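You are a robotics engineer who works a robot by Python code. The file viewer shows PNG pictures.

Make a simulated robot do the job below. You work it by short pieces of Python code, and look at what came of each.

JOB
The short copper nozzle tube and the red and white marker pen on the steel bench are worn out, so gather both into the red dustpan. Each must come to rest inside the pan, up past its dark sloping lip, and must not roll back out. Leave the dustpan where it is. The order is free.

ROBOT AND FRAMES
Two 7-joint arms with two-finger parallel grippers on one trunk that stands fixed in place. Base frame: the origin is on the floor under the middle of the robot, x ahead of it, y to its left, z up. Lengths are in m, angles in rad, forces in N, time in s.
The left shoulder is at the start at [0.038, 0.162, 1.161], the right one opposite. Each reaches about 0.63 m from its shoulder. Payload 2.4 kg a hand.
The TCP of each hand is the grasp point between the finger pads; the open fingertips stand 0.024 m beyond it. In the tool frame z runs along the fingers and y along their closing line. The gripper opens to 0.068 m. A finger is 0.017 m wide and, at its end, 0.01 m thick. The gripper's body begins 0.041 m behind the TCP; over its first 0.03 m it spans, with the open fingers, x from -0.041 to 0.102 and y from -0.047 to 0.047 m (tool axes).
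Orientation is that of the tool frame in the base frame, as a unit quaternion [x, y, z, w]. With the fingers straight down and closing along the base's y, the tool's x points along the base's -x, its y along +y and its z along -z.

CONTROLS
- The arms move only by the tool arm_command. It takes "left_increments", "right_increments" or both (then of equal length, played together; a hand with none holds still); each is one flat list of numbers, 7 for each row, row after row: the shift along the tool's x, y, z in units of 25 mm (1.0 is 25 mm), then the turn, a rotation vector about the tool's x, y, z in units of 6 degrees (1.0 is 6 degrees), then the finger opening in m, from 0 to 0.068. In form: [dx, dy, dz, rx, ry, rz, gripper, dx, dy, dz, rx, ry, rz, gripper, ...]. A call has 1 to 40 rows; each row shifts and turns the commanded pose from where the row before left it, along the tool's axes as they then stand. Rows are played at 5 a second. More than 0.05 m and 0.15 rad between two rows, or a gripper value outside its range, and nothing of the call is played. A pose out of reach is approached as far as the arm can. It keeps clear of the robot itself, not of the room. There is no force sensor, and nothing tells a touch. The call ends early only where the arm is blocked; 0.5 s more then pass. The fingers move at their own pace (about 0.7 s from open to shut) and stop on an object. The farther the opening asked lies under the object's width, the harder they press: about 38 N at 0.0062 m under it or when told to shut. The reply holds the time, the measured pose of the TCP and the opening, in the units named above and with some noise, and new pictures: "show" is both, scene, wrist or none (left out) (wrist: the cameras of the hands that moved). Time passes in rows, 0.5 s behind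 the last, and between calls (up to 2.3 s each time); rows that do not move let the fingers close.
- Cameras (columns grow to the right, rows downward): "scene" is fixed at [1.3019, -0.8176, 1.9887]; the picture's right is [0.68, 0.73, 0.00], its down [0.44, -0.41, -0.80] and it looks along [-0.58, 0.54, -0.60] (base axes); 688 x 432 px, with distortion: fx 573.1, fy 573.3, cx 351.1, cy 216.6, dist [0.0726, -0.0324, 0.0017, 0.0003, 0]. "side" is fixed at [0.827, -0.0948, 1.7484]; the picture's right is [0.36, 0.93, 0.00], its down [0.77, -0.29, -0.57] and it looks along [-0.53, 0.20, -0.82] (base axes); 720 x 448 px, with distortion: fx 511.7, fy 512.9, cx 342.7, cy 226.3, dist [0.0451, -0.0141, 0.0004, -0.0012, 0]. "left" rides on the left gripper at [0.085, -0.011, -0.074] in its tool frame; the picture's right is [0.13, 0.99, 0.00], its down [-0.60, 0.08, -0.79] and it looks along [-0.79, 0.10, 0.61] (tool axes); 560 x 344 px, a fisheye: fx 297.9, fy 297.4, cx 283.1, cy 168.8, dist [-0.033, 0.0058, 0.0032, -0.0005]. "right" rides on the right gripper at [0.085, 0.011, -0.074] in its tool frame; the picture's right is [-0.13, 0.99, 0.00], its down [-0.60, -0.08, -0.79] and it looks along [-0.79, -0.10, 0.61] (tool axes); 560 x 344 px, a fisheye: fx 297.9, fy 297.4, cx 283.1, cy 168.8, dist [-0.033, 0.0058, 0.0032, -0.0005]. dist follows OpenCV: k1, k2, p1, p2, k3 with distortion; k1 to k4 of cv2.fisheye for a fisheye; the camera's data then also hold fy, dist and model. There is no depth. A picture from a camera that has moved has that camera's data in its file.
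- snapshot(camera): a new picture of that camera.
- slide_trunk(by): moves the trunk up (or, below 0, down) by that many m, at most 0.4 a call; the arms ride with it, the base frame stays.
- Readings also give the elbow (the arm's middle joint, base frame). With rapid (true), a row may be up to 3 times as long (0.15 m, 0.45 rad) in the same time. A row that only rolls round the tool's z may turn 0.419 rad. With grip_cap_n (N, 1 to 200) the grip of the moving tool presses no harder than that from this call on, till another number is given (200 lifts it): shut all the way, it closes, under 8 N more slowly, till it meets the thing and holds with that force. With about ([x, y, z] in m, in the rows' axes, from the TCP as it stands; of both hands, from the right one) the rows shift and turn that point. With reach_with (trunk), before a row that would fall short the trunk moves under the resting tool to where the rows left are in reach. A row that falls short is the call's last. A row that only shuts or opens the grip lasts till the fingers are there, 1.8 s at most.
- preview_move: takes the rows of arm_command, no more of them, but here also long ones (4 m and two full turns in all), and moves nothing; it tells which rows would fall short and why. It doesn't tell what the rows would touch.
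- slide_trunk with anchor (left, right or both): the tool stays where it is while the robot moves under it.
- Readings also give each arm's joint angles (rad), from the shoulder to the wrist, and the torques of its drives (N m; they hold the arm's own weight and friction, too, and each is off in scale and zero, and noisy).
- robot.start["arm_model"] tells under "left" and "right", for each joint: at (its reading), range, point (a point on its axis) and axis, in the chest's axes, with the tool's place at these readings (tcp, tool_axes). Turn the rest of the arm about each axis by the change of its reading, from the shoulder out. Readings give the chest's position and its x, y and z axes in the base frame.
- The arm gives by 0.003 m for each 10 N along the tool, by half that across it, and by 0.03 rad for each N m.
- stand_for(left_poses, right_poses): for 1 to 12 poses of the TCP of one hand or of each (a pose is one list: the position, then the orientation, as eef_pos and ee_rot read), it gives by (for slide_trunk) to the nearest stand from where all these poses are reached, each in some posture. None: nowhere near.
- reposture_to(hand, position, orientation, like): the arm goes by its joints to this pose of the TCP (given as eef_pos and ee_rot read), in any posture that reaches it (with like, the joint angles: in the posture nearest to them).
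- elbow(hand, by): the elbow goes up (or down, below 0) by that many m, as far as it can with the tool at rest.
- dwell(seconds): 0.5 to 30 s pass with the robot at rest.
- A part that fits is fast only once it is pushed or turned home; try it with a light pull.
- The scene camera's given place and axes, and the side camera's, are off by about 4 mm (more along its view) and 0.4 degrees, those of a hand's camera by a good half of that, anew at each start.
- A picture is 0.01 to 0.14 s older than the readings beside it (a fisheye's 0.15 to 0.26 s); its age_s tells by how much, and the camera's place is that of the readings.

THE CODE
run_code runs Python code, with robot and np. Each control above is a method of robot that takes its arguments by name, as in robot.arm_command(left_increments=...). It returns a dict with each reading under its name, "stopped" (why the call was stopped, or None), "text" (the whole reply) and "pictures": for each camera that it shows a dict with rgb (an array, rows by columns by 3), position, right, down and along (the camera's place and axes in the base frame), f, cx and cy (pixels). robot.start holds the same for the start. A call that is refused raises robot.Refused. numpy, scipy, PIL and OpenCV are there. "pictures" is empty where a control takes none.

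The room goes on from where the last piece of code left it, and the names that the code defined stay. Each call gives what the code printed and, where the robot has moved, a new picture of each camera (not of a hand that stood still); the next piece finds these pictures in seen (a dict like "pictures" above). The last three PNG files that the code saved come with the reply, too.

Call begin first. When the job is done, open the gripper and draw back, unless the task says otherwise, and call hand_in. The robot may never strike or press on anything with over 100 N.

Request:
begin()

```text
The code runs in /workdir/runs/start0.
time: 0.0
left_eef_pos: [0.3421, 0.2375, 1.2199]
left_ee_rot: [-0.001, 1.0, 0.0, 0.0]
left_width: 0.0681
left_joint angles: [-0.356, 2.41, 0.756, 1.431, 2.3, -1.775, 0.436]
left_joint torques: [7.21, 4.74, 2.24, -1.78, 0.03, -0.03, -0.07]
left_elbow: [0.1356, 0.3079, 1.3276]
right_eef_pos: [0.3577, -0.0807, 1.1829]
right_ee_rot: [0.0, 1.0, -0.001, 0.0]
right_width: 0.0679
right_joint angles: [2.019, 0.471, -1.312, 1.478, -1.251, 2.011, -2.018]
right_joint torques: [8.5, -0.8, 3.66, -1.53, 0.03, -0.06, 0.01]
right_elbow: [0.247, -0.2494, 1.2495]
trunk travel left (down, up): [-0.375, 0.475]
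chest position: [0.0238, 0.0007, 1.1615]
chest axes: [[0.9969, 0.0001, -0.0789], [-0.0002, 1.0, -0.0009], [0.0789, 0.0009, 0.9969]]
at 0 s; pictures: scene, right, left, side
```

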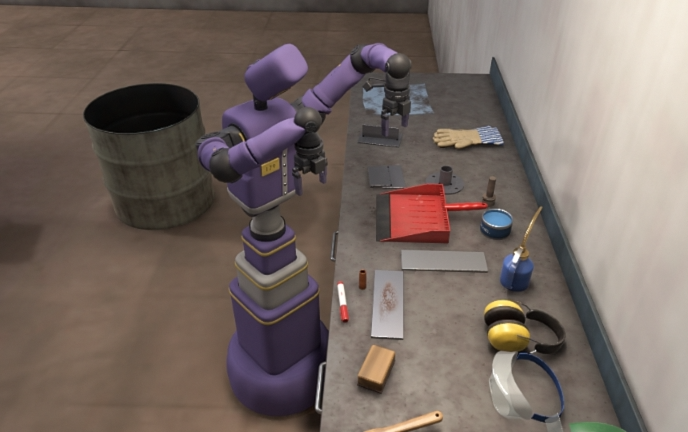

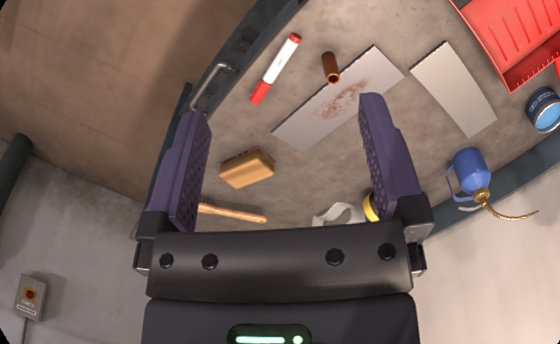

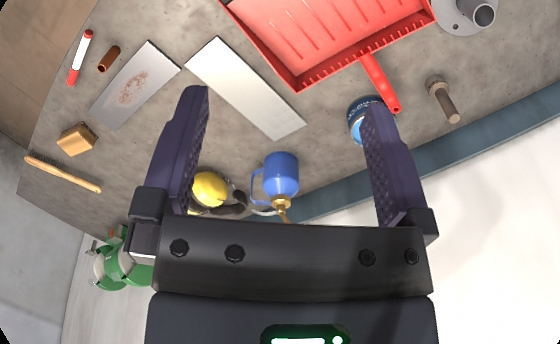

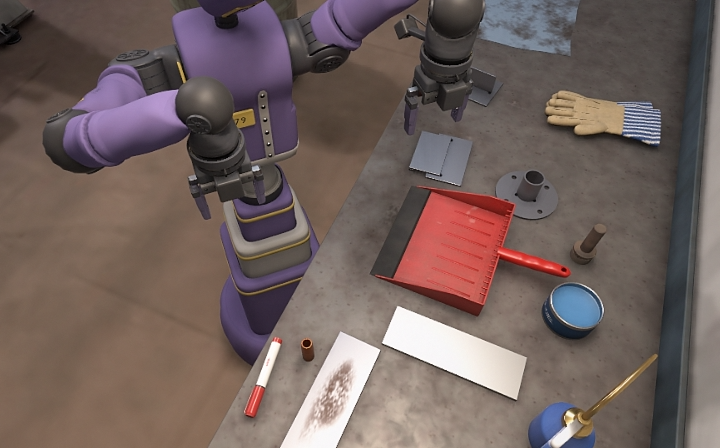

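```python
import cv2, json
from PIL import Image
S=robot.start
print(S.keys())
for k,v in S['pictures'].items():
    print(k,{a:(b if a!='rgb' else b.shape) for a,b in v.items()})
print(S['arm_model'])
def crop(p,box,scale,name):
    im=Image.fromarray(p['rgb']).crop(box)
    im=im.resize((im.width*scale,im.height*scale),Image.BICUBIC); im.save(name)
crop(S['pictures']['side'],(220,300,380,448),6,'a.png')
crop(S['pictures']['side'],(350,160,600,340),4,'b.png')
crop(S['pictures']['scene'],(310,160,520,350),5,'c.png')
```

```text
dict_keys(['stopped', 'text', 'time', 'left_eef_pos', 'left_ee_rot', 'left_width', 'left_joint angles', 'left_joint torques', 'left_elbow', 'right_eef_pos', 'right_ee_rot', 'right_width', 'right_joint angles', 'right_joint torques', 'right_elbow', 'trunk travel left (down, up)', 'chest position', 'chest axes', 'pictures', 'arm_model'])
scene {'position': array([ 1.3019, -0.8176,  1.9887]), 'right': array([0.684 , 0.7295, 0.    ]), 'down': array([ 0.441 , -0.4135, -0.7966]), 'along': array([-0.5811,  0.5449, -0.6045]), 'f': 573.1, 'cx': 351.1, 'cy': 216.6, 'fy': 573.3, 'dist': array([ 0.0726, -0.0324,  0.0017,  0.0003,  0.    ]), 'model': 'radial', 'age_s': 0.041, 'rgb': (432, 688, 3)}
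right {'position': array([ 0.2728, -0.0709,  1.2582]), 'right': array([ 0.1284,  0.9918, -0.0016]), 'down': array([ 0.605 , -0.077 ,  0.7925]), 'along': array([ 0.7858, -0.1027, -0.6098]), 'f': 297.9, 'cx': 283.1, 'cy': 168.8, 'fy': 297.4, 'dist': array([-0.033 ,  0.0058,  0.0032, -0.0005]), 'model': 'fisheye', 'age_s': 0.165, 'rgb': (344, 560, 3)}
left {'position': array([0.2573, 0.2272, 1.2964]), 'right': array([-0.1285,  0.9917, -0.0011]), 'down': array([0.606 , 0.0793, 0.7915]), 'along': array([ 0.785 ,  0.101 , -0.6111]), 'f': 297.9, 'cx': 283.1, 'cy': 168.8, 'fy': 297.4, 'dist': array([-0.033 ,  0.0058,  0.0032, -0.0005]), 'model': 'fisheye', 'age_s': 0.154, 'rgb': (344, 560, 3)}
side {'position': array([ 0.827 , -0.0948,  1.7484]), 'right': array([0.3565, 0.9343, 0.    ]), 'down': array([ 0.7681, -0.2931, -0.5694]), 'along': array([-0.532 ,  0.203 , -0.8221]), 'f': 511.7, 'cx': 342.7, 'cy': 226.3, 'fy': 512.9, 'dist': array([ 0.0451, -0.0141,  0.0004, -0.0012,  0.    ]), 'model': 'radial', 'age_s': 0.051, 'rgb': (448, 720, 3)}
{'left': {'at': [-0.35622, 2.4096, 0.75573, 1.43117, 2.29999, -1.7743, 0.43563], 'range': [[-1.15192, 2.96706], [-0.40143, 2.56563], [-2.56563, 2.56563], [0.03491, 2.51327], [-2.86234, 2.86234], [-2.00713, 2.00713], [-3.00197, 3.00197]], 'point': [[0.0145, 0.1001, 0.0001], [0.0145, 0.1612, 0.0002], [0.0328, 0.2092, 0.0503], [0.0977, 0.3076, 0.1721], [0.1627, 0.2977, 0.209], [0.2931, 0.2357, 0.2503], [0.2977, 0.2358, 0.1955]], 'axis': [[0.0001, -1.0, -0.0009], [0.9389, 0.0004, -0.3442], [-0.256, -0.6677, -0.699], [0.4765, 0.542, -0.6923], [-0.8685, 0.4123, -0.275], [-0.4192, -0.9072, -0.0362], [-0.0835, -0.0012, 0.9965]], 'slides': [False, False, False, False, False, False, False], 'tcp': [0.3069, 0.2359, 0.0848], 'tool_axes': [[-0.9965, -0.0014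, -0.0835], [-0.0015, 1.0, 0.0011], [0.0835, 0.0012, -0.9965]]}, 'right': {'at': [2.01935, 0.47141, -1.31214, 1.47864, -1.25088, 2.01079, -2.01778], 'range': [[-1.15192, 2.96706], [-0.40143, 2.56563], [-2.56563, 2.56563], [0.03491, 2.51327], [-2.86234, 2.86234], [-2.00713, 2.00713], [-3.00197, 3.00197]], 'point': [[0.0145, -0.1021, -0.0001], [0.0145, -0.1632, -0.0001], [0.072, -0.1958, 0.0279], [0.2135, -0.2494, 0.1042], [0.2588, -0.2057, 0.1456], [0.3121, -0.0832, 0.2143], [0.3167, -0.0832, 0.1595]], 'axis': [[0.0001, -1.0, -0.0009], [0.4379, 0.0008, -0.899], [0.801, -0.4544, 0.3897], [-0.5277, -0.2287, 0.818], [0.3551, 0.8155, 0.4571], [-0.8984, 0.4329, -0.0742], [0.0825, 0.0003, -0.9966]], 'slides': [False, False, False, False, False, False, False], 'tcp': [0.3258, -0.0832, 0.0488], 'tool_axes': [[-0.9966, 0.0006, -0.0825], [0.0006, 1.0, 0.0004], [0.0825, 0.0003, -0.9966]]}}
at 0 s; pictures: a.png, b.png, c.png
```

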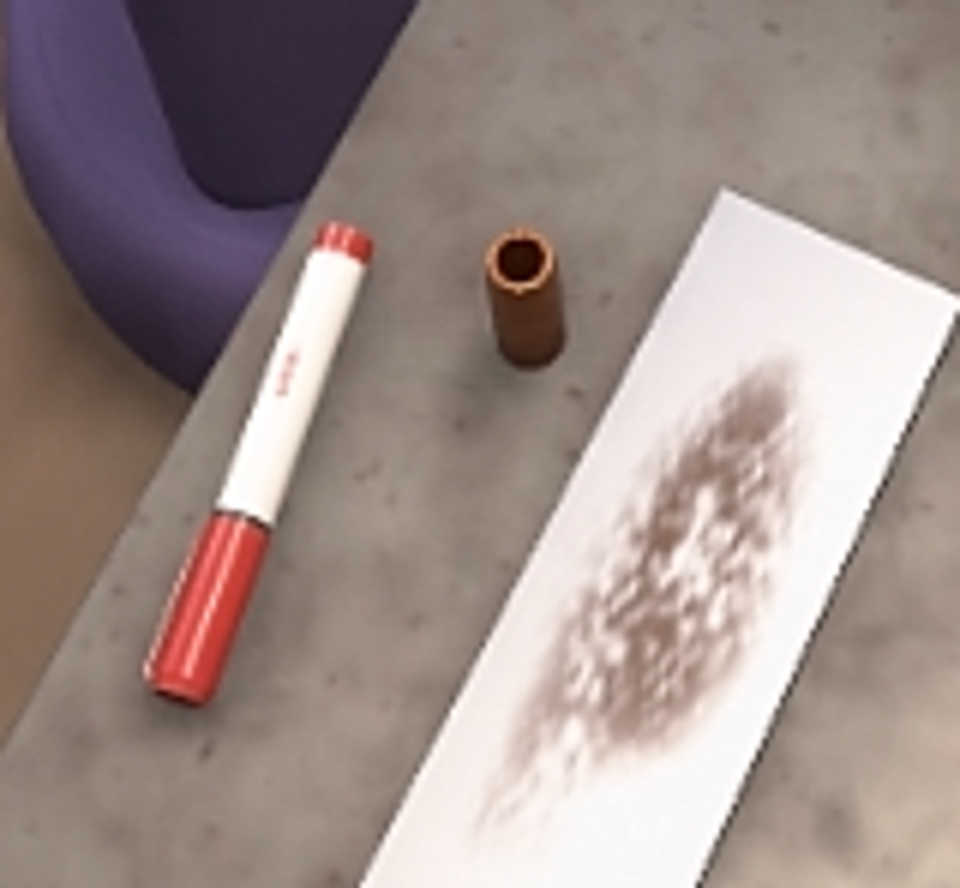

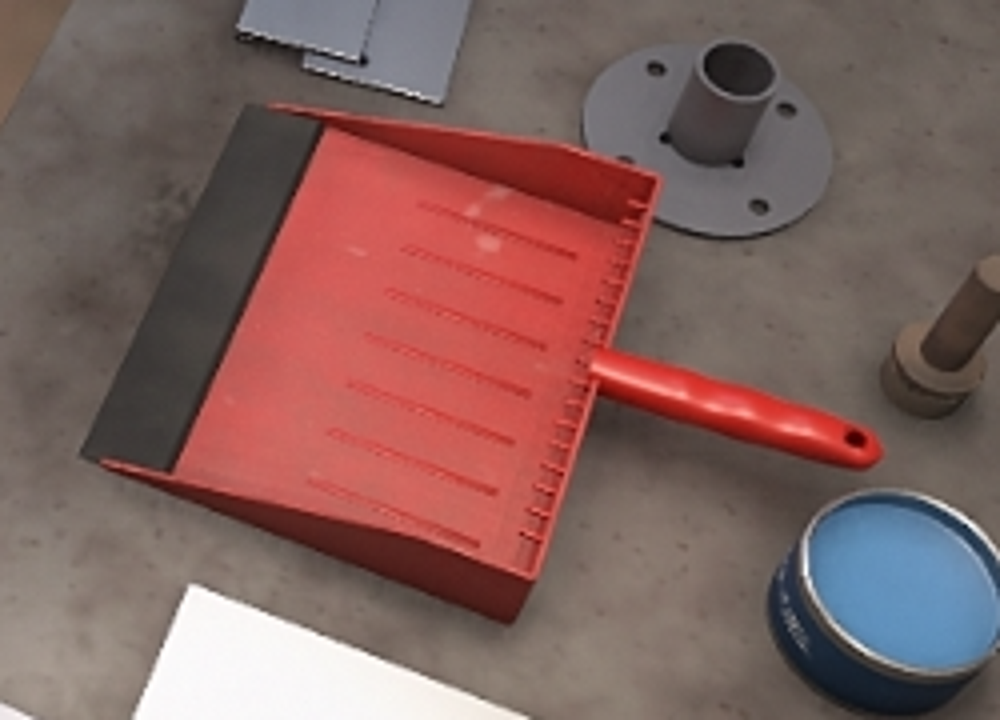

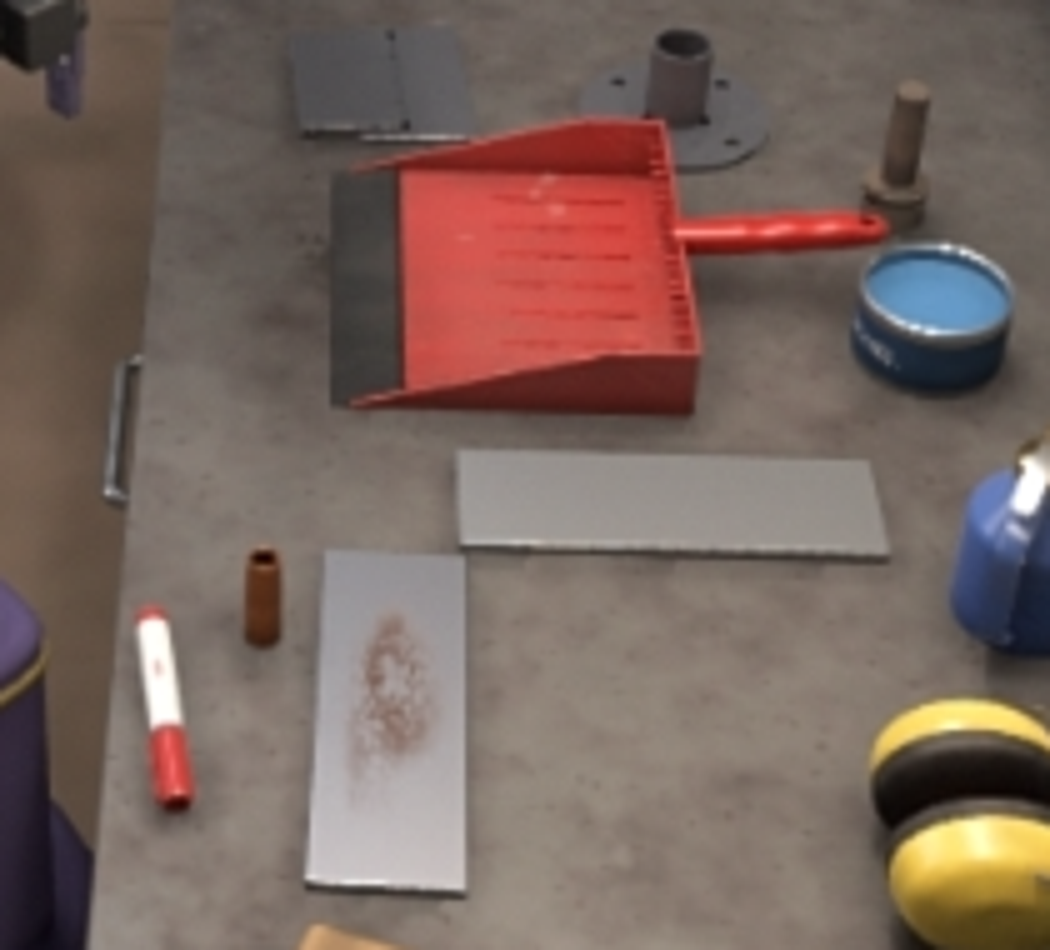

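```python
from scipy.spatial.transform import Rotation as Rot
np.set_printoptions(precision=4,suppress=True,linewidth=150)
def Kof(p): return np.array([[p['f'],0,p['cx']],[0,p['fy'],p['cy']],[0,0,1.]])
def Rof(p): return np.array([p['right'],p['down'],p['along']],float)
def ray(p,uv):
    pt=np.array(uv,float).reshape(1,1,2)
    if p['model']=='fisheye': n=cv2.fisheye.undistortPoints(pt,Kof(p),np.array(p['dist'],float))
    else: n=cv2.undistortPoints(pt,Kof(p),np.array(p['dist'],float))
    d=Rof(p).T@np.array([n[0,0,0],n[0,0,1],1.]); return np.array(p['position'],float),d/np.linalg.norm(d)
def proj(p,X):
    X=np.atleast_2d(np.array(X,float)); c=(X-p['position'])@Rof(p).T
    if p['model']=='fisheye': uv,_=cv2.fisheye.projectPoints(c.reshape(-1,1,3),np.zeros(3),np.zeros(3),Kof(p),np.array(p['dist'],float))
    else: uv,_=cv2.projectPoints(c.reshape(-1,1,3),np.zeros(3),np.zeros(3),Kof(p),np.array(p['dist'],float))
    return uv.reshape(-1,2)
def onz(p,uv,z):
    o,d=ray(p,uv); return o+d*(z-o[2])/d[2]
def tri(obs):
    A=np.zeros((3,3));b=np.zeros(3);rs=[]
    for p,uv in obs:
        o,d=ray(p,uv);M=np.eye(3)-np.outer(d,d);A+=M;b+=M@o;rs.append((o,M))
    X=np.linalg.solve(A,b); return X,np.array([np.linalg.norm(M@(X-o)) for o,M in rs])
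P0=S['pictures']
def c2(box,s,uv): return (box[0]+(uv[0]+.5)/s-.5, box[1]+(uv[1]+.5)/s-.5)
A_=lambda *uv:(P0['side'],c2((220,300),6,uv)); B_=lambda *uv:(P0['side'],c2((350,160),4,uv)); C_=lambda *uv:(P0['scene'],c2((310,160),5,uv))
pts={'tube top':[A_(520,260),C_(263,556)],'marker tail':[A_(345,235),C_(150,613)],'marker cap':[A_(175,692),C_(175,800)],
'plate c':[A_(723,187),C_(326,550)],'lip near':[B_(80,456),C_(331,405)],'lip far':[B_(247,104),C_(332,173)],
'lip top far':[B_(325,126),C_(400,172)],'back top near':[B_(535,580),C_(699,353)],'back top far':[B_(660,177),C_(664,122)],'back bot near':[B_(513,624),C_(693,412)],
'handle hole':[B_(855,438),C_(870,222)],'plate2':[B_(191,585),C_(457,451)]}
for k,v in pts.items(): print(k,*tri(v))
crop(P0['right'],(230,10,400,140),6,'a.png')
crop(P0['left'],(200,0,460,130),4,'b.png')
crop(P0['left'],(20,10,190,140),6,'c.png')
```

```text
tube top [ 0.5127 -0.0374  0.9688] [0.0003 0.0003]
marker tail [ 0.4694 -0.078   0.9241] [0.0008 0.0008]
marker cap [ 0.5714 -0.1546  0.9179] [0.0002 0.0002]
plate c [0.4943 0.028  0.9205] [0.0008 0.0008]
lip near [0.4087 0.1184 0.9207] [0.0004 0.0004]
lip far [0.2545 0.2744 0.9324] [0.0001 0.0001]
lip top far [0.2846 0.3044 0.9349] [0.0011 0.0011]
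back top near [0.5562 0.2627 0.9672] [0.0025 0.0025]
back top far [0.4    0.4169 0.9789] [0.0039 0.0039]
back bot near [0.5564 0.2635 0.9233] [0.003 0.003]
handle hole [0.552  0.4213 0.9786] [0.0056 0.0056]
plate2 [0.4884 0.1389 0.9236] [0.0012 0.0012]
at 0 s; pictures: a.png, b.png, c.png
```

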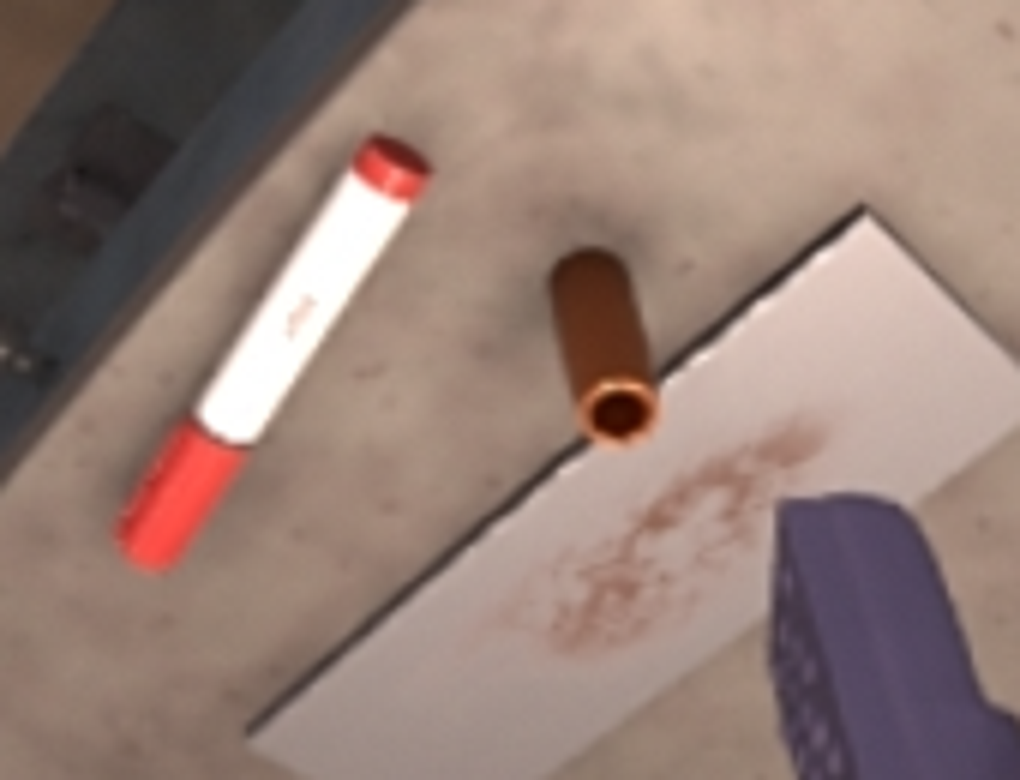

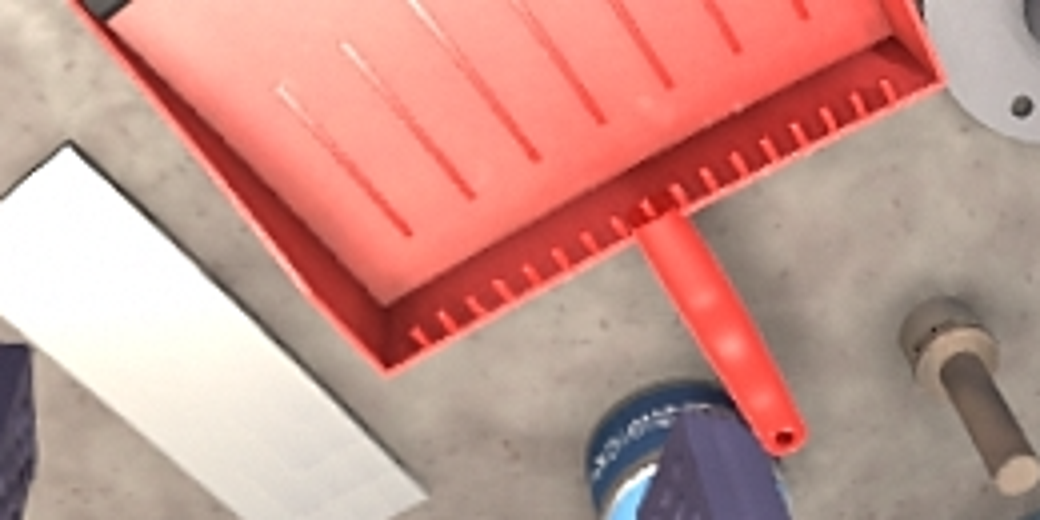

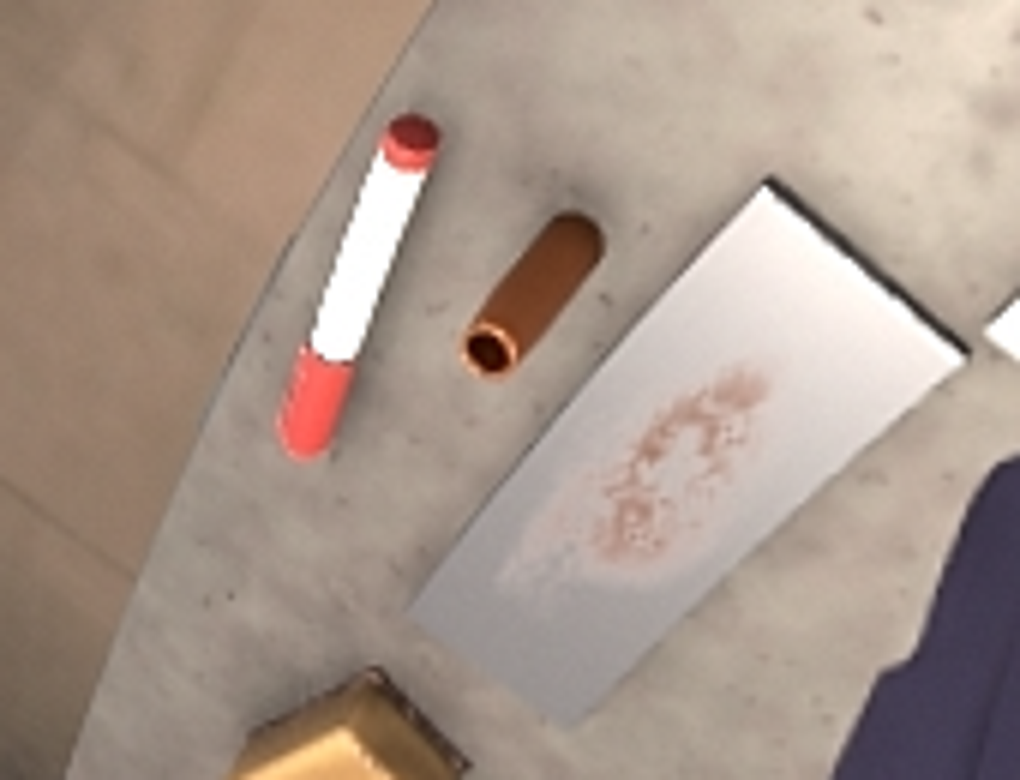

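```python
R_=lambda *uv:(P0['right'],c2((230,10),6,uv)); L_=lambda *uv:(P0['left'],c2((20,10),6,uv)); L2=lambda *uv:(P0['left'],c2((200,0),4,uv))
pts={'tube top':[A_(520,260),C_(263,556),R_(618,411),L_(489,351)],
'marker tail':[A_(345,235),C_(150,613),R_(396,158),L_(413,133)],
'marker joint':[A_(245,522),C_(168,729),R_(222,432),L_(327,355)],
'marker cap':[A_(175,692),C_(175,800),R_(147,552),L_(303,440)],
'plate c':[A_(723,187),C_(326,550),R_(864,210),L_(768,186)],
'plate c3':[C_(307,884),R_(250,738),L_(410,611)],
'back top near':[B_(535,580),C_(699,353),L2(388,375)],'back top far':[B_(660,177),C_(664,122),L2(943,82)],
'handle hole':[B_(855,438),C_(870,222),L2(786,436)],'plate2':[B_(191,585),C_(457,451),L2(68,146)],
'floor far back':[B_(620,222),L2(893,36)],'rib1':[B_(478,545),L2(410,236)],'rib1s':[B_(308,483),L2(279,88)],'rib4':[B_(530,395),L2(604,124)],'rib7':[B_(577,257),L2(807,17)]}
for k,v in pts.items():
    print(k,*tri(v))
    if len(v)==4: print('    wrists',*tri(v[2:]), 'side+r',*tri([v[0],v[2]]))
```

```text
tube top [ 0.4983 -0.0309  0.9439] [0.0061 0.01   0.0057 0.0047]
    wrists [ 0.5029 -0.0353  0.9326] [0.0015 0.0015] side+r [ 0.5007 -0.0355  0.9383] [0.0005 0.0005]
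marker tail [ 0.4539 -0.0723  0.8986] [0.0068 0.0098 0.006  0.0061]
    wrists [ 0.4588 -0.0786  0.8831] [0.0024 0.0024] side+r [ 0.4566 -0.0778  0.8928] [0.0007 0.0007]
marker joint [ 0.5247 -0.1234  0.9011] [0.0057 0.0082 0.0051 0.0039]
    wrists [ 0.5287 -0.1297  0.8906] [0.0011 0.0011] side+r [ 0.5274 -0.1279  0.8946] [0.0013 0.0013]
marker cap [ 0.5611 -0.1511  0.8976] [0.0064 0.0077 0.0033 0.0051]
    wrists [ 0.5655 -0.1562  0.8879] [0.0023 0.0023] side+r [ 0.5642 -0.1558  0.8933] [0.0004 0.0004]
plate c [0.4792 0.0363 0.8932] [0.0054 0.0105 0.0071 0.0045]
    wrists [0.4847 0.033  0.8781] [0.0011 0.0011] side+r [0.4805 0.0315 0.8877] [0.001 0.001]
plate c3 [ 0.6384 -0.1342  0.8927] [0.0051 0.0054 0.0025]
back top near [0.5386 0.2845 0.9345] [0.0079 0.0098 0.0048]
back top far [0.3691 0.453  0.9364] [0.008  0.0115 0.0053]
handle hole [0.5333 0.4503 0.9439] [0.0077 0.0114 0.0047]
plate2 [0.4708 0.1539 0.8947] [0.0079 0.0085 0.0046]
floor far back [0.3645 0.4439 0.8916] [0.0046 0.0046]
rib1 [0.4993 0.2868 0.8817] [0.0021 0.0021]
rib1s [0.4407 0.228  0.8793] [0.0024 0.0024]
rib4 [0.4355 0.3511 0.8812] [0.0021 0.0021]
rib7 [0.371  0.4155 0.881 ] [0.0023 0.0023]
at 0 s; pictures: none, as the robot has not moved
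```

```python
def Rtool(yaw,tilt=0,tdir=None):
    # yaw: rotation about base z from the default down pose; tilt: fingers lean toward azimuth tdir (default: yaw), degrees
    R=Rot.from_euler('z',yaw,degrees=True)*Rot.from_quat([0,1,0,0])
    if tdir is None: tdir=yaw
    a=np.radians(tdir); ax=np.array([np.sin(a),-np.cos(a),0])
    return Rot.from_rotvec(ax*np.radians(tilt))*R
print(Rtool(0,30).as_matrix())
def pose(p,R): return [float(x) for x in list(p)+list(R.as_quat())]
def sf(hand,ps):
    try:
        r=robot.stand_for(**{hand+'_poses':ps}); return r['text']
    except robot.Refused as e: return 'REF '+str(e)
for hand in ['right','left']:
    for t in [0,15,30,45]:
        print(hand,t,'marker',sf(hand,[pose([.512,-.117,.9],Rtool(-36,t))]))
        print(hand,t,'tube',sf(hand,[pose([.502,-.035,.92],Rtool(15 if hand=='right' else -25,t))]))
        print(hand,t,'pan',sf(hand,[pose([.43,.29,.91],Rtool(45,t))]))
```

```text
[[-0.866  0.     0.5  ]
 [ 0.     1.     0.   ]
 [-0.5    0.    -0.866]]
right 0 marker by: None
right 0 tube by: None
right 0 pan by: None
right 15 marker by: -0.2
right 15 tube by: -0.1
right 15 pan by: None
right 30 marker by: -0.2
right 30 tube by: -0.1
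right 30 pan by: None
right 45 marker by: -0.2
right 45 tube by: -0.1
right 45 pan by: None
left 0 marker by: None
left 0 tube by: None
left 0 pan by: -0.1
left 15 marker by: None
left 15 tube by: None
left 15 pan by: -0.1
left 30 marker by: None
left 30 tube by: -0.1
left 30 pan by: 0.0
left 45 marker by: -0.1
left 45 tube by: -0.2
left 45 pan by: 0.0
at 0 s; pictures: scene, side
```

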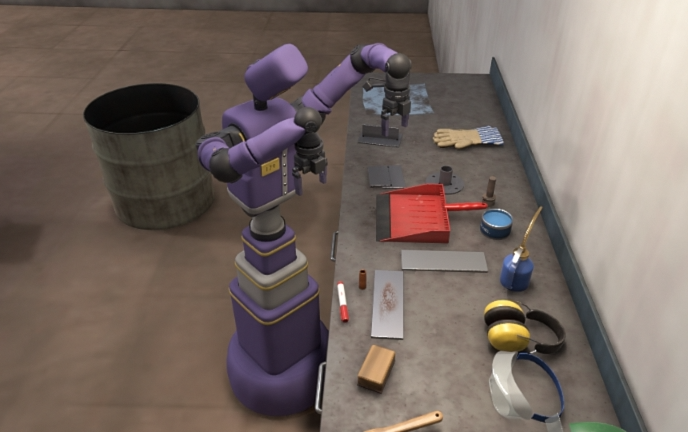

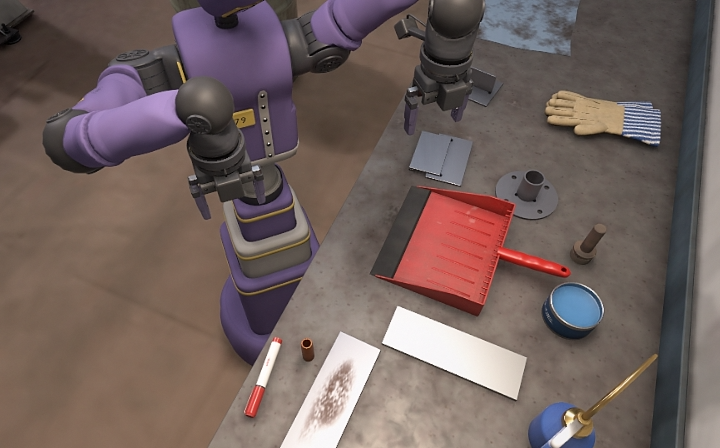

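```python
views=[('s0',k,P0[k]) for k in P0]
last=S
def show(r,keys=None):
    print(r['text'])
r=robot.slide_trunk(by=-0.08); last=r; show(r)
```

```text
time: 1.5
left_eef_pos: [0.3419, 0.2383, 1.1408]
left_ee_rot: [-0.001, 1.0, -0.001, 0.0]
left_width: 0.0681
left_joint angles: [-0.236, 2.412, 0.681, 1.485, 2.342, -1.751, 0.433]
left_joint torques: [6.32, 4.21, 2.01, -1.62, -0.05, 0.03, -0.07]
left_elbow: [0.1328, 0.3094, 1.2507]
right_eef_pos: [0.3556, -0.0813, 1.1043]
right_ee_rot: [0.0, 1.0, -0.001, 0.001]
right_width: 0.0679
right_joint angles: [2.07, 0.49, -1.302, 1.538, -1.22, 2.011, -1.97]
right_joint torques: [8.02, -0.56, 3.37, -1.58, -0.06, -0.17, -0.04]
right_elbow: [0.2562, -0.2522, 1.1703]
trunk travel left (down, up): [-0.295, 0.554]
chest position: [0.0344, 0.0009, 1.082]
chest axes: [[0.9925, -0.0001, -0.1221], [0.0, 1.0, -0.0008], [0.1221, 0.0008, 0.9925]]
at 2 s; pictures: scene, right, left, side
```

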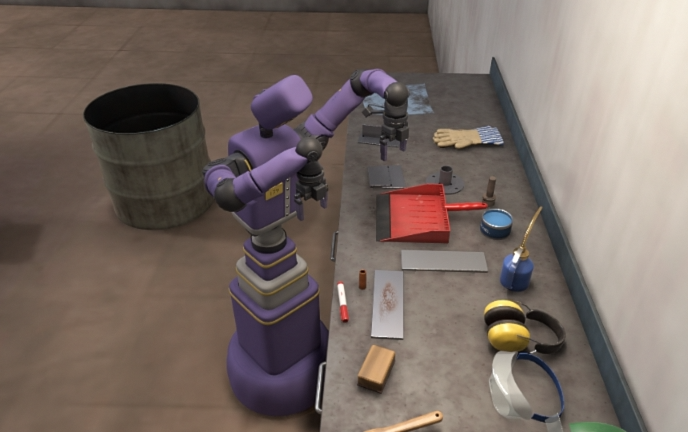

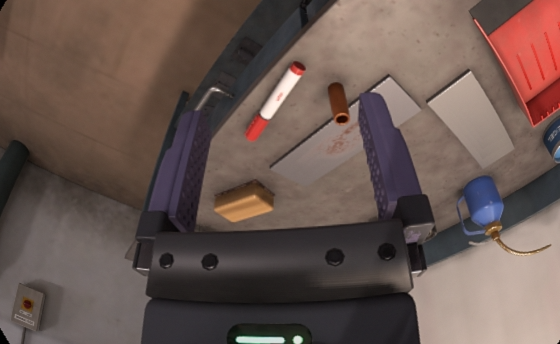

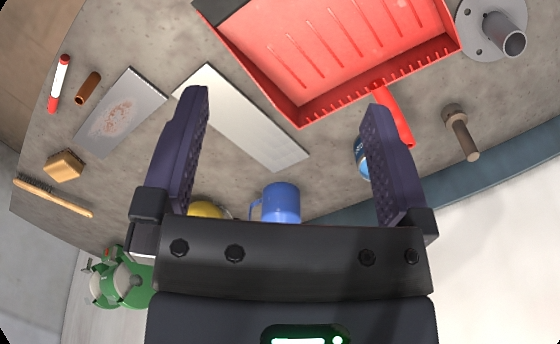

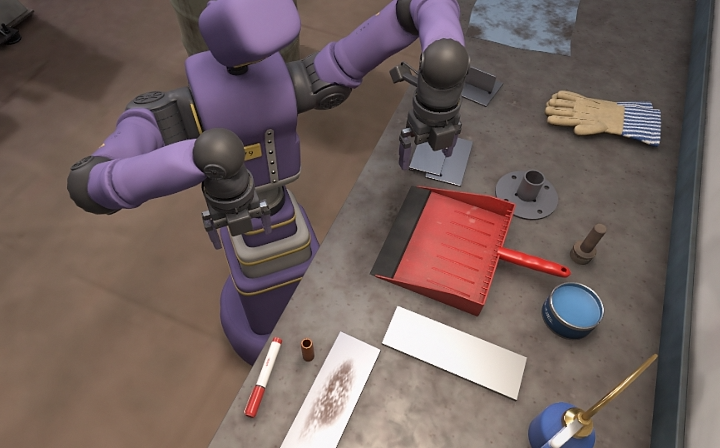

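```python
P1=dict(seen); views+=[('s1',k,P1[k]) for k in ('left','right')]
from scipy.optimize import least_squares
AM=S['arm_model']
def fk(hand,q,chest):
    m=AM[hand]; R=np.eye(3); t=np.zeros(3); pts=[]
    for i in range(7):
        a=np.array(m['axis'][i]); a=a/np.linalg.norm(a); p=np.array(m['point'][i])
        pts.append(R@p+t)
        Ri=Rot.from_rotvec(a*(q[i]-m['at'][i])).as_matrix()
        t=R@(p-Ri@p)+t; R=R@Ri
    cp,cR=chest
    return cR@(R@np.array(m['tcp'])+t)+cp, cR@R@np.array(m['tool_axes']).T, [cR@p+cp for p in pts]
def chest_of(r): return np.array(r['chest position']),np.array(r['chest axes']).T
for h in ('left','right'):
    p,R,pts_=fk(h,last[h+'_joint angles'],chest_of(last)); print(p,last[h+'_eef_pos'],Rot.from_matrix(R).as_quat(),pts_[1],pts_[3],pts_[5])
def chest_at(dz):
    s=-dz/0.0795
    return np.array([0.0238+0.0106*s,0.0008,1.1615+dz]),Rot.from_euler('y',0.079+0.0434*s).as_matrix()
rng=np.random.default_rng(0)
def ik(hand,p,R,chest,q0=None,n=1,marg=0.05,w=0.002):
    rg=np.array(AM[hand]['range']); out=[]
    Rm=R.as_matrix()
    for k in range(n):
        qi=np.clip(q0,rg[:,0]+marg+1e-3,rg[:,1]-marg-1e-3) if (q0 is not None and k==0) else rng.uniform(rg[:,0]+marg+.01,rg[:,1]-marg-.01)
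        def f(q):
            pp,RR,_=fk(hand,q,chest)
            return np.r_[pp-p,0.2*Rot.from_matrix(RR@Rm.T).as_rotvec(),w*(q-qi)*0.1]
        s=least_squares(f,qi,bounds=(rg[:,0]+marg,rg[:,1]-marg),max_nfev=60)
        out.append((np.linalg.norm(s.fun[:6]),s.x,fk(hand,s.x,chest)[2][3]))
    return out
for dz in (-.08,-.12,-.16,-.2):
    ch=chest_at(dz); sh=fk('left',AM['left']['at'],ch)[2][1]
    print('dz',dz,'shoulder',sh)
    for name,p,yaw in (('marker',[.512,-.117,.897],-36),('marker near',[.498,-.107,.897],-36),('tube',[.502,-.035,.915],-23)):
        print('  ',name,[ (t,round(float(np.linalg.norm(np.array(p)-Rtool(yaw,t).as_matrix()[:,2]*0.166-sh)),3)) for t in (0,15,20,25,30,35,40,45)])
_,_,pp=fk('left',AM['left']['at'],chest_at(0)); print(np.linalg.norm(pp[3]-pp[1]),np.linalg.norm(pp[5]-pp[3]),np.linalg.norm(np.array(AM['left']['tcp'])-AM['left']['point'][5]))
q=np.array(AM['left']['at'])
for e in (0.035,.1,.2,.3,.4,.5,.6,.8):
    q[3]=e; pp=fk('left',q,chest_at(0))[2]; print(e,np.linalg.norm(pp[5]-pp[1]))
```

```text
[0.3362 0.2369 1.1434] [0.3419, 0.2383, 1.1408] [-0.0012  1.     -0.0004  0.0026] [0.0488 0.1621 1.0803] [0.1334 0.3093 1.2509] [0.3354 0.237  1.3095]
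[ 0.3519 -0.0817  1.106 ] [0.3556, -0.0813, 1.1043] [-0.0007  1.     -0.0008  0.0019] [ 0.0488 -0.1623  1.0803] [ 0.2531 -0.2527  1.1697] [ 0.3513 -0.0813  1.2721]
dz -0.08 shoulder [0.0489 0.162  1.0799]
   marker [(0, 0.541), (15, 0.498), (20, 0.485), (25, 0.472), (30, 0.46), (35, 0.448), (40, 0.438), (45, 0.429)]
   marker near [(0, 0.524), (15, 0.481), (20, 0.468), (25, 0.455), (30, 0.443), (35, 0.431), (40, 0.421), (45, 0.412)]
   tube [(0, 0.494), (15, 0.451), (20, 0.437), (25, 0.424), (30, 0.412), (35, 0.4), (40, 0.389), (45, 0.38)]
dz -0.12 shoulder [0.0542 0.162  1.0396]
   marker [(0, 0.537), (15, 0.494), (20, 0.48), (25, 0.466), (30, 0.453), (35, 0.441), (40, 0.43), (45, 0.42)]
   marker near [(0, 0.52), (15, 0.477), (20, 0.463), (25, 0.449), (30, 0.436), (35, 0.424), (40, 0.413), (45, 0.403)]
   tube [(0, 0.491), (15, 0.448), (20, 0.434), (25, 0.42), (30, 0.407), (35, 0.394), (40, 0.383), (45, 0.372)]
dz -0.16 shoulder [0.0595 0.162  0.9993]
   marker [(0, 0.535), (15, 0.492), (20, 0.478), (25, 0.464), (30, 0.451), (35, 0.438), (40, 0.426), (45, 0.415)]
   marker near [(0, 0.518), (15, 0.475), (20, 0.461), (25, 0.447), (30, 0.434), (35, 0.421), (40, 0.409), (45, 0.398)]
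   tube [(0, 0.491), (15, 0.448), (20, 0.434), (25, 0.42), (30, 0.406), (35, 0.393), (40, 0.38), (45, 0.369)]
dz -0.2 shoulder [0.0647 0.162  0.959 ]
   marker [(0, 0.537), (15, 0.494), (20, 0.48), (25, 0.466), (30, 0.452), (35, 0.439), (40, 0.426), (45, 0.414)]
   marker near [(0, 0.52), (15, 0.477), (20, 0.463), (25, 0.449), (30, 0.435), (35, 0.422), (40, 0.409), (45, 0.397)]
   tube [(0, 0.495), (15, 0.452), (20, 0.437), (25, 0.423), (30, 0.409), (35, 0.395), (40, 0.382), (45, 0.37)]
0.24063418294165942 0.22240955465087378 0.16607447124708846
0.035 0.4609199761619853
0.1 0.46211525047963864
0.2 0.4630023096235082
0.3 0.46273389857716296
0.4 0.46131069135810726
0.5 0.45873626196003586
0.6 0.4550170758853523
0.8 0.4441846547871532
at 2 s; pictures: none, as the robot has not moved
```

```python
def cur(hand,r=None):
    r=r or last
    return np.array(r[hand+'_eef_pos']),Rot.from_quat(r[hand+'_ee_rot'])
grip={'left':0.068,'right':0.068}
def rows_to(p0,R0,p1,R1,g,step=0.02,rstep=0.10,ease=True):
    p1=np.array(p1,float); rv=(R0.inv()*R1).as_rotvec()
    n=max(1,int(np.ceil(max(np.linalg.norm(p1-p0)/step,np.linalg.norm(rv)/rstep))))
    if ease and n>=3:
        wts=np.r_[0.5,np.ones(n-1),0.5]
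    else: wts=np.ones(n)
    s=np.r_[0,np.cumsum(wts)/wts.sum()]; rows=[]
    for i in range(len(wts)):
        Ri=R0*Rot.from_rotvec(rv*s[i]); ds=s[i+1]-s[i]
        rows.append(list(Ri.inv().apply((p1-p0)*ds)/0.025)+list(rv*ds/np.radians(6))+[g])
    return rows
def plan(hand,way,g=None,**kw):
    g=grip[hand] if g is None else g
    p,R=cur(hand); rows=[]
    for (p1,R1) in way:
        R1=R if R1 is None else R1
        rows+=rows_to(p,R,p1,R1,g,**kw); p,R=np.array(p1,float),R1
    return rows
def flat(rows): return [float(x) for r in rows for x in r]
def brief(hand,r=None):
    r=r or last; p,R=cur(hand,r)
    print(hand,'t',r['time'],'pos',p,'zax',R.as_matrix()[:,2].round(3),'xax',R.as_matrix()[:,0].round(3),'w',r[hand+'_width'],'stopped',r['stopped'])
    print('   q',r[hand+'_joint angles'],'tau',r[hand+'_joint torques'],'elbow',r[hand+'_elbow'],'chest',r['chest position'])
def play(hand,rows,show='wrist',**kw):
    global last
    for i in range(0,len(rows),40):
        r=robot.arm_command(**{hand+'_increments':flat(rows[i:i+40])},show=show,**kw); last={**last,**r}
        if r['stopped']: print(r['text']); break
    grip[hand]=rows[-1][6]
    brief(hand); return r
def move(hand,way,g=None,show='wrist',**kw):
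    return play(hand,plan(hand,way,g,**kw),show)
def preview(hand,way,**kw):
    rows=plan(hand,way,**kw)
    r=robot.preview_move(**{hand+'_increments':flat(rows[:40])}); print(len(rows),r['text']); return r
preview('right',[([0.43,-0.10,1.04],Rtool(0,15)),([0.42,-0.22,1.04],Rtool(40,15)),([0.32,-0.33,1.04],Rtool(45,0))])
```

```text
24 right hand would fall short: row 14, 15, 17, 19, 21, 22, 23, 24 (row 14: joint 7 at its end (1 is at the shoulder); short by 0.014 m and 0.087 rad; another posture of the arm reaches the last pose; with reach_with the robot looks for a place from which the rows are in reach)
at 2 s; pictures: scene, side
```

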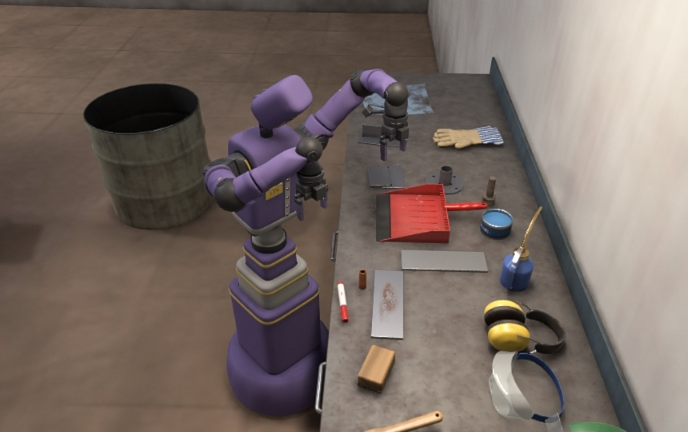

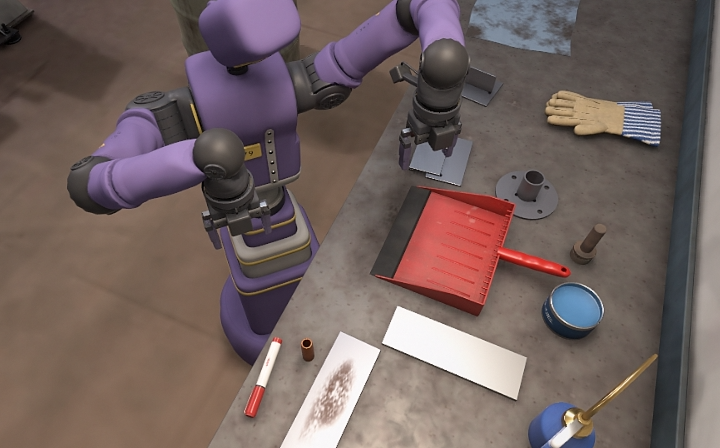

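```python
def snap(cam,tag):
    robot.dwell(seconds=0.5)
    r=robot.snapshot(camera=cam); p=r['pictures'][cam]; views.append((tag,cam,p)); return p
move('right',[([0.46,-0.07,1.04],Rtool(0,5))]); R2=snap('right','r2')
move('right',[([0.44,-0.19,1.04],Rtool(15,5))]); R3=snap('right','r3')
crop(R2,(140,0,460,230),3,'a.png');crop(R3,(200,0,520,230),3,'b.png')
```

```text
right t 4.2 pos [ 0.4605 -0.0719  1.038 ] zax [ 0.08   0.002 -0.997] xax [-0.997  0.    -0.08 ] w 0.0679 stopped None
   q [2.004, 0.311, -1.578, 1.096, -1.403, 1.723, -2.344] tau [10.21, -1.05, 3.51, -1.65, -0.01, -0.1, 0.02] elbow [0.273, -0.2082, 1.1518] chest [0.0348, 0.0007, 1.0818]
right t 7.1 pos [ 0.4391 -0.1893  1.0396] zax [ 0.084  0.021 -0.996] xax [-0.962 -0.259 -0.087] w 0.0679 stopped None
   q [2.005, 0.726, -1.574, 1.356, -1.415, 1.742, -2.756] tau [8.58, -2.12, 3.71, -1.22, 0.0, -0.13, 0.04] elbow [0.2341, -0.3, 1.1467] chest [0.0342, 0.0001, 1.0861]
at 8 s; pictures: scene, right, side, a.png, b.png
```

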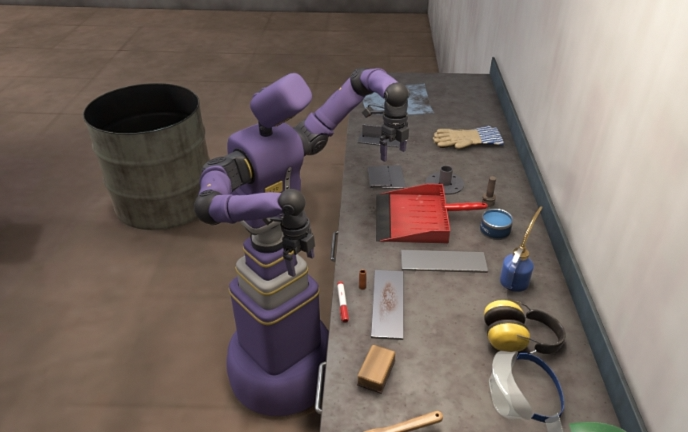

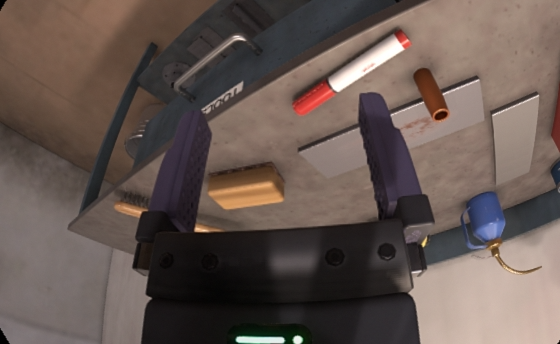

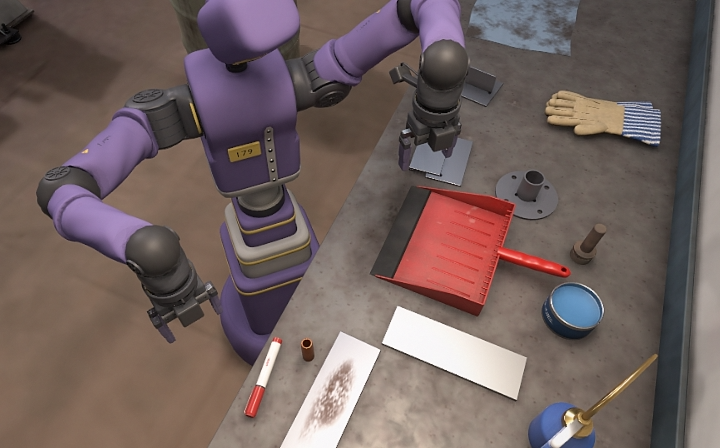

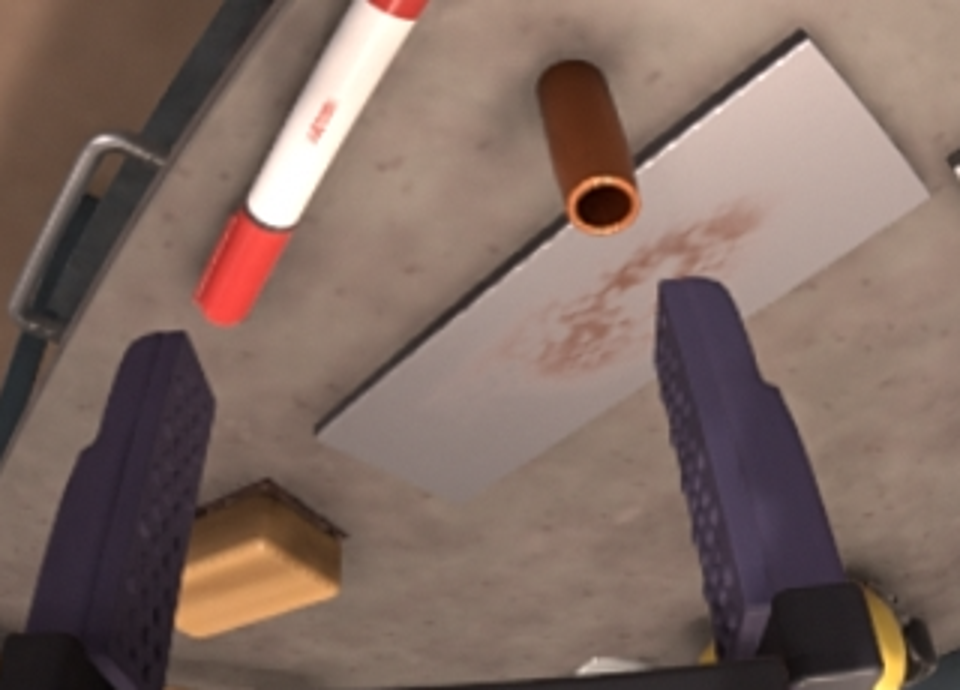

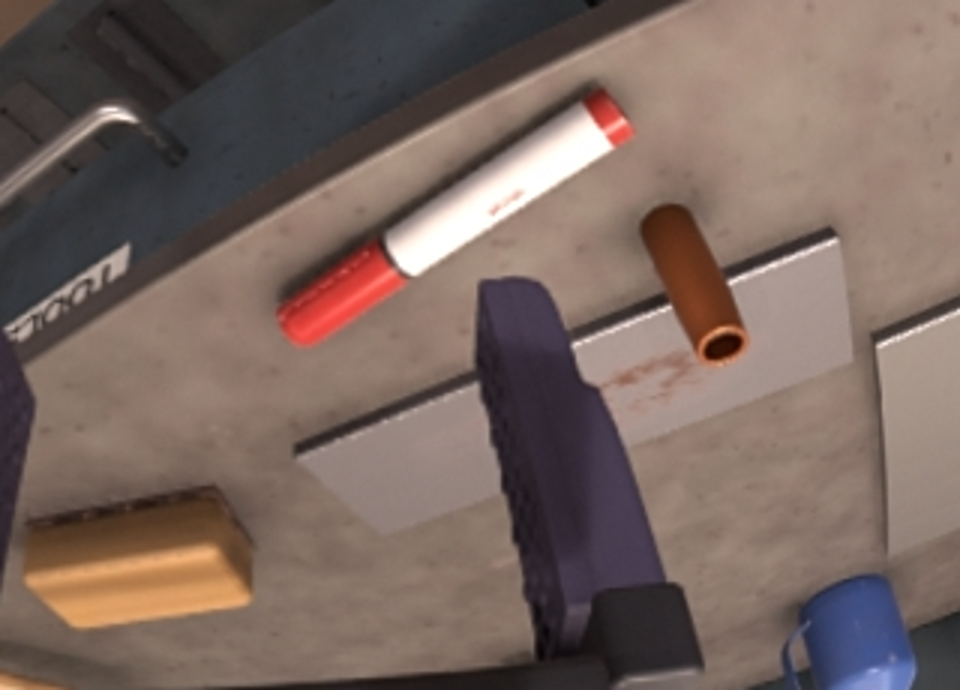

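```python
Ra=lambda *uv:(R2,c2((140,0),3,uv)); Rb=lambda *uv:(R3,c2((200,0),3,uv))
pts={'tube top':[R_(618,411),Ra(603,205),Rb(722,345)],
'plate c top':[R_(864,211),Ra(806,39),Rb(836,237)],'plate c bot':[Ra(801,29),Rb(830,226)],
'plate c3 top':[R_(250,738),Ra(317,435),Rb(296,457)],'plate c3 bot':[Ra(314,428),Rb(295,446)],
'marker joint':[R_(222,432),Ra(270,215),Rb(398,258)],'marker cap':[R_(147,552),Ra(220,305),Rb(291,329)],'marker tail':[R_(396,158),Rb(619,110)],
'block':[Ra(266,480),Rb(217,487)]}
for k,v in pts.items(): print(k,*tri(v))
def Rf(yaw,t): return Rtool(yaw,t)*Rot.from_euler('z',180,degrees=True)
ch=chest_at(-.12)
sol=ik('left',np.array([.512,-.117,.905]),Rf(-36,33),ch,n=30)
for e,q,el in sorted(sol,key=lambda s:-s[2][2]):
    if e<2e-3: print(q.round(2),el.round(3))
print(last['left_joint angles'])
```

```text
tube top [ 0.5025 -0.0354  0.9371] [0.0008 0.0006 0.0004]
plate c top [0.4829 0.0313 0.8868] [0.0015 0.0009 0.0007]
plate c bot [0.4843 0.0333 0.8794] [0.0001 0.0001]
plate c3 top [ 0.6452 -0.141   0.8873] [0.0012 0.0004 0.0013]
plate c3 bot [ 0.6447 -0.142   0.8837] [0.0002 0.0002]
marker joint [ 0.529  -0.1289  0.8917] [0.0008 0.0005 0.0004]
marker cap [ 0.5676 -0.1566  0.889 ] [0.0002 0.0012 0.0011]
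marker tail [ 0.4576 -0.0785  0.8914] [0.0002 0.0002]
block [ 0.6768 -0.1716  0.8849] [0.0002 0.0002]
[ 2.07 -0.33 -2.52  0.77 -0.59  0.65  0.14] [0.268 0.069 1.097]
[ 1.87 -0.19 -1.93  0.77 -1.38  0.87  0.36] [0.283 0.094 1.067]
[ 1.76 -0.16 -1.66  0.77 -1.66  0.99  0.36] [0.286 0.098 1.049]
[ 1.62 -0.17 -1.32  0.77 -2.    1.14  0.32] [0.285 0.096 1.025]
[ 1.56 -0.19 -1.18  0.77 -2.13  1.19  0.29] [0.283 0.093 1.015]
[ 1.54 -0.2  -1.13  0.77 -2.18  1.21  0.27] [0.282 0.091 1.012]
[ 1.45 -0.26 -0.87  0.77  0.71 -1.3  -2.95] [0.277 0.081 0.998]
[-0.243, 2.405, 0.674, 1.506, 2.337, -1.733, 0.438]
at 8 s; pictures: none, as the robot has not moved
```

```python
r=preview('right',[([0.37,-0.31,1.04],Rtool(0,0))])
if 'short' not in r['text']:
    move('right',[([0.37,-0.31,1.04],Rtool(0,0))])
    r=robot.slide_trunk(by=0.13); last={**last,**r}; brief('left'); brief('right')
ch=chest_of(last)
pt=np.array([.42,.22,1.17]); Rt=Rf(20,30)
sol=ik('left',pt,Rt,ch,q0=np.array([2.0,.3,-1.9,1.3,-1.4,1.1,.3]),n=12)
q0=np.array(last['left_joint angles'])
for e,q,el in sol:
    if e<2e-3: print(q.round(2),el.round(3))
q1=sol[0][1]
for s in np.linspace(0,1,11):
    p,R,pp=fk('left',q0+(q1-q0)*s,ch); print(round(s,1),p,pp[3],pp[5])
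```

```text
8 every row is in reach
right t 9.7 pos [ 0.3693 -0.3107  1.0395] zax [ 0.006  0.004 -1.   ] xax [-1.     0.    -0.006] w 0.0679 stopped None
   q [2.051, 1.147, -1.564, 1.529, -1.431, 1.904, -2.735] tau [7.16, -3.05, 3.87, -1.33, -0.05, -0.02, -0.01] elbow [0.1627, -0.3678, 1.129] chest [0.033, 0.0004, 1.086]
left t 11.8 pos [0.3424 0.2362 1.2695] zax [-0.002 -0.    -1.   ] xax [-1.    -0.002  0.002] w 0.0681 stopped None
   q [-0.365, 2.452, 0.67, 1.415, 2.344, -1.721, 0.391] tau [7.99, 4.97, 2.14, -1.73, 0.07, -0.13, -0.03] elbow [0.1277, 0.3016, 1.3872] chest [0.0176, -0.0008, 1.2155]
right t 11.8 pos [ 0.3707 -0.3096  1.1695] zax [ 0.006  0.004 -1.   ] xax [-1.     0.002 -0.006] w 0.0679 stopped None
   q [1.745, 1.058, -1.227, 1.422, -1.578, 2.014, -2.766] tau [7.87, -1.39, 3.87, -0.3, 0.1, 0.02, 0.05] elbow [0.1689, -0.3561, 1.2391] chest [0.0176, -0.0008, 1.2155]
[ 2.27  0.91 -2.02  1.8  -1.67  1.36  1.21] [0.171 0.334 1.306]
[ 1.73  0.94 -1.3   1.8  -1.92  1.7   1.13] [0.192 0.338 1.239]
[-0.49  2.49  0.52  1.8   1.77 -0.96 -1.95] [0.154 0.295 1.373]
0.0 [0.3366 0.2354 1.2709] [0.1296 0.2998 1.3851] [0.3361 0.2354 1.4369]
0.1 [0.3614 0.3579 1.297 ] [0.0812 0.3322 1.3761] [0.2929 0.3147 1.442 ]
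0.2 [0.3573 0.4633 1.3216] [0.0432 0.3595 1.3497] [0.253  0.3803 1.4207]
0.3 [0.3536 0.5236 1.3308] [0.0219 0.3804 1.312 ] [0.2294 0.4244 1.3788]
0.4 [0.3731 0.5254 1.327 ] [0.0203 0.394  1.2715] [0.2295 0.442  1.3297]
0.5 [0.4113 0.4662 1.3168] [0.0372 0.4    1.2372] [0.2513 0.4324 1.2881]
0.6 [0.4425 0.3593 1.299 ] [0.0677 0.3984 1.2166] [0.2849 0.399  1.2645]
0.7 [0.445  0.2419 1.2634] [0.1044 0.3899 1.2141] [0.3178 0.3487 1.2614]
0.8 [0.426  0.1651 1.2078] [0.1387 0.3756 1.2305] [0.3397 0.2908 1.2738]
0.9 [0.4138 0.162  1.1603] [0.1629 0.3566 1.263 ] [0.3469 0.2354 1.2935]
1.0 [0.42 0.22 1.17] [0.1713 0.3341 1.3063] [0.3419 0.1916 1.3138]
at 12 s; pictures: scene, right, left, side
```

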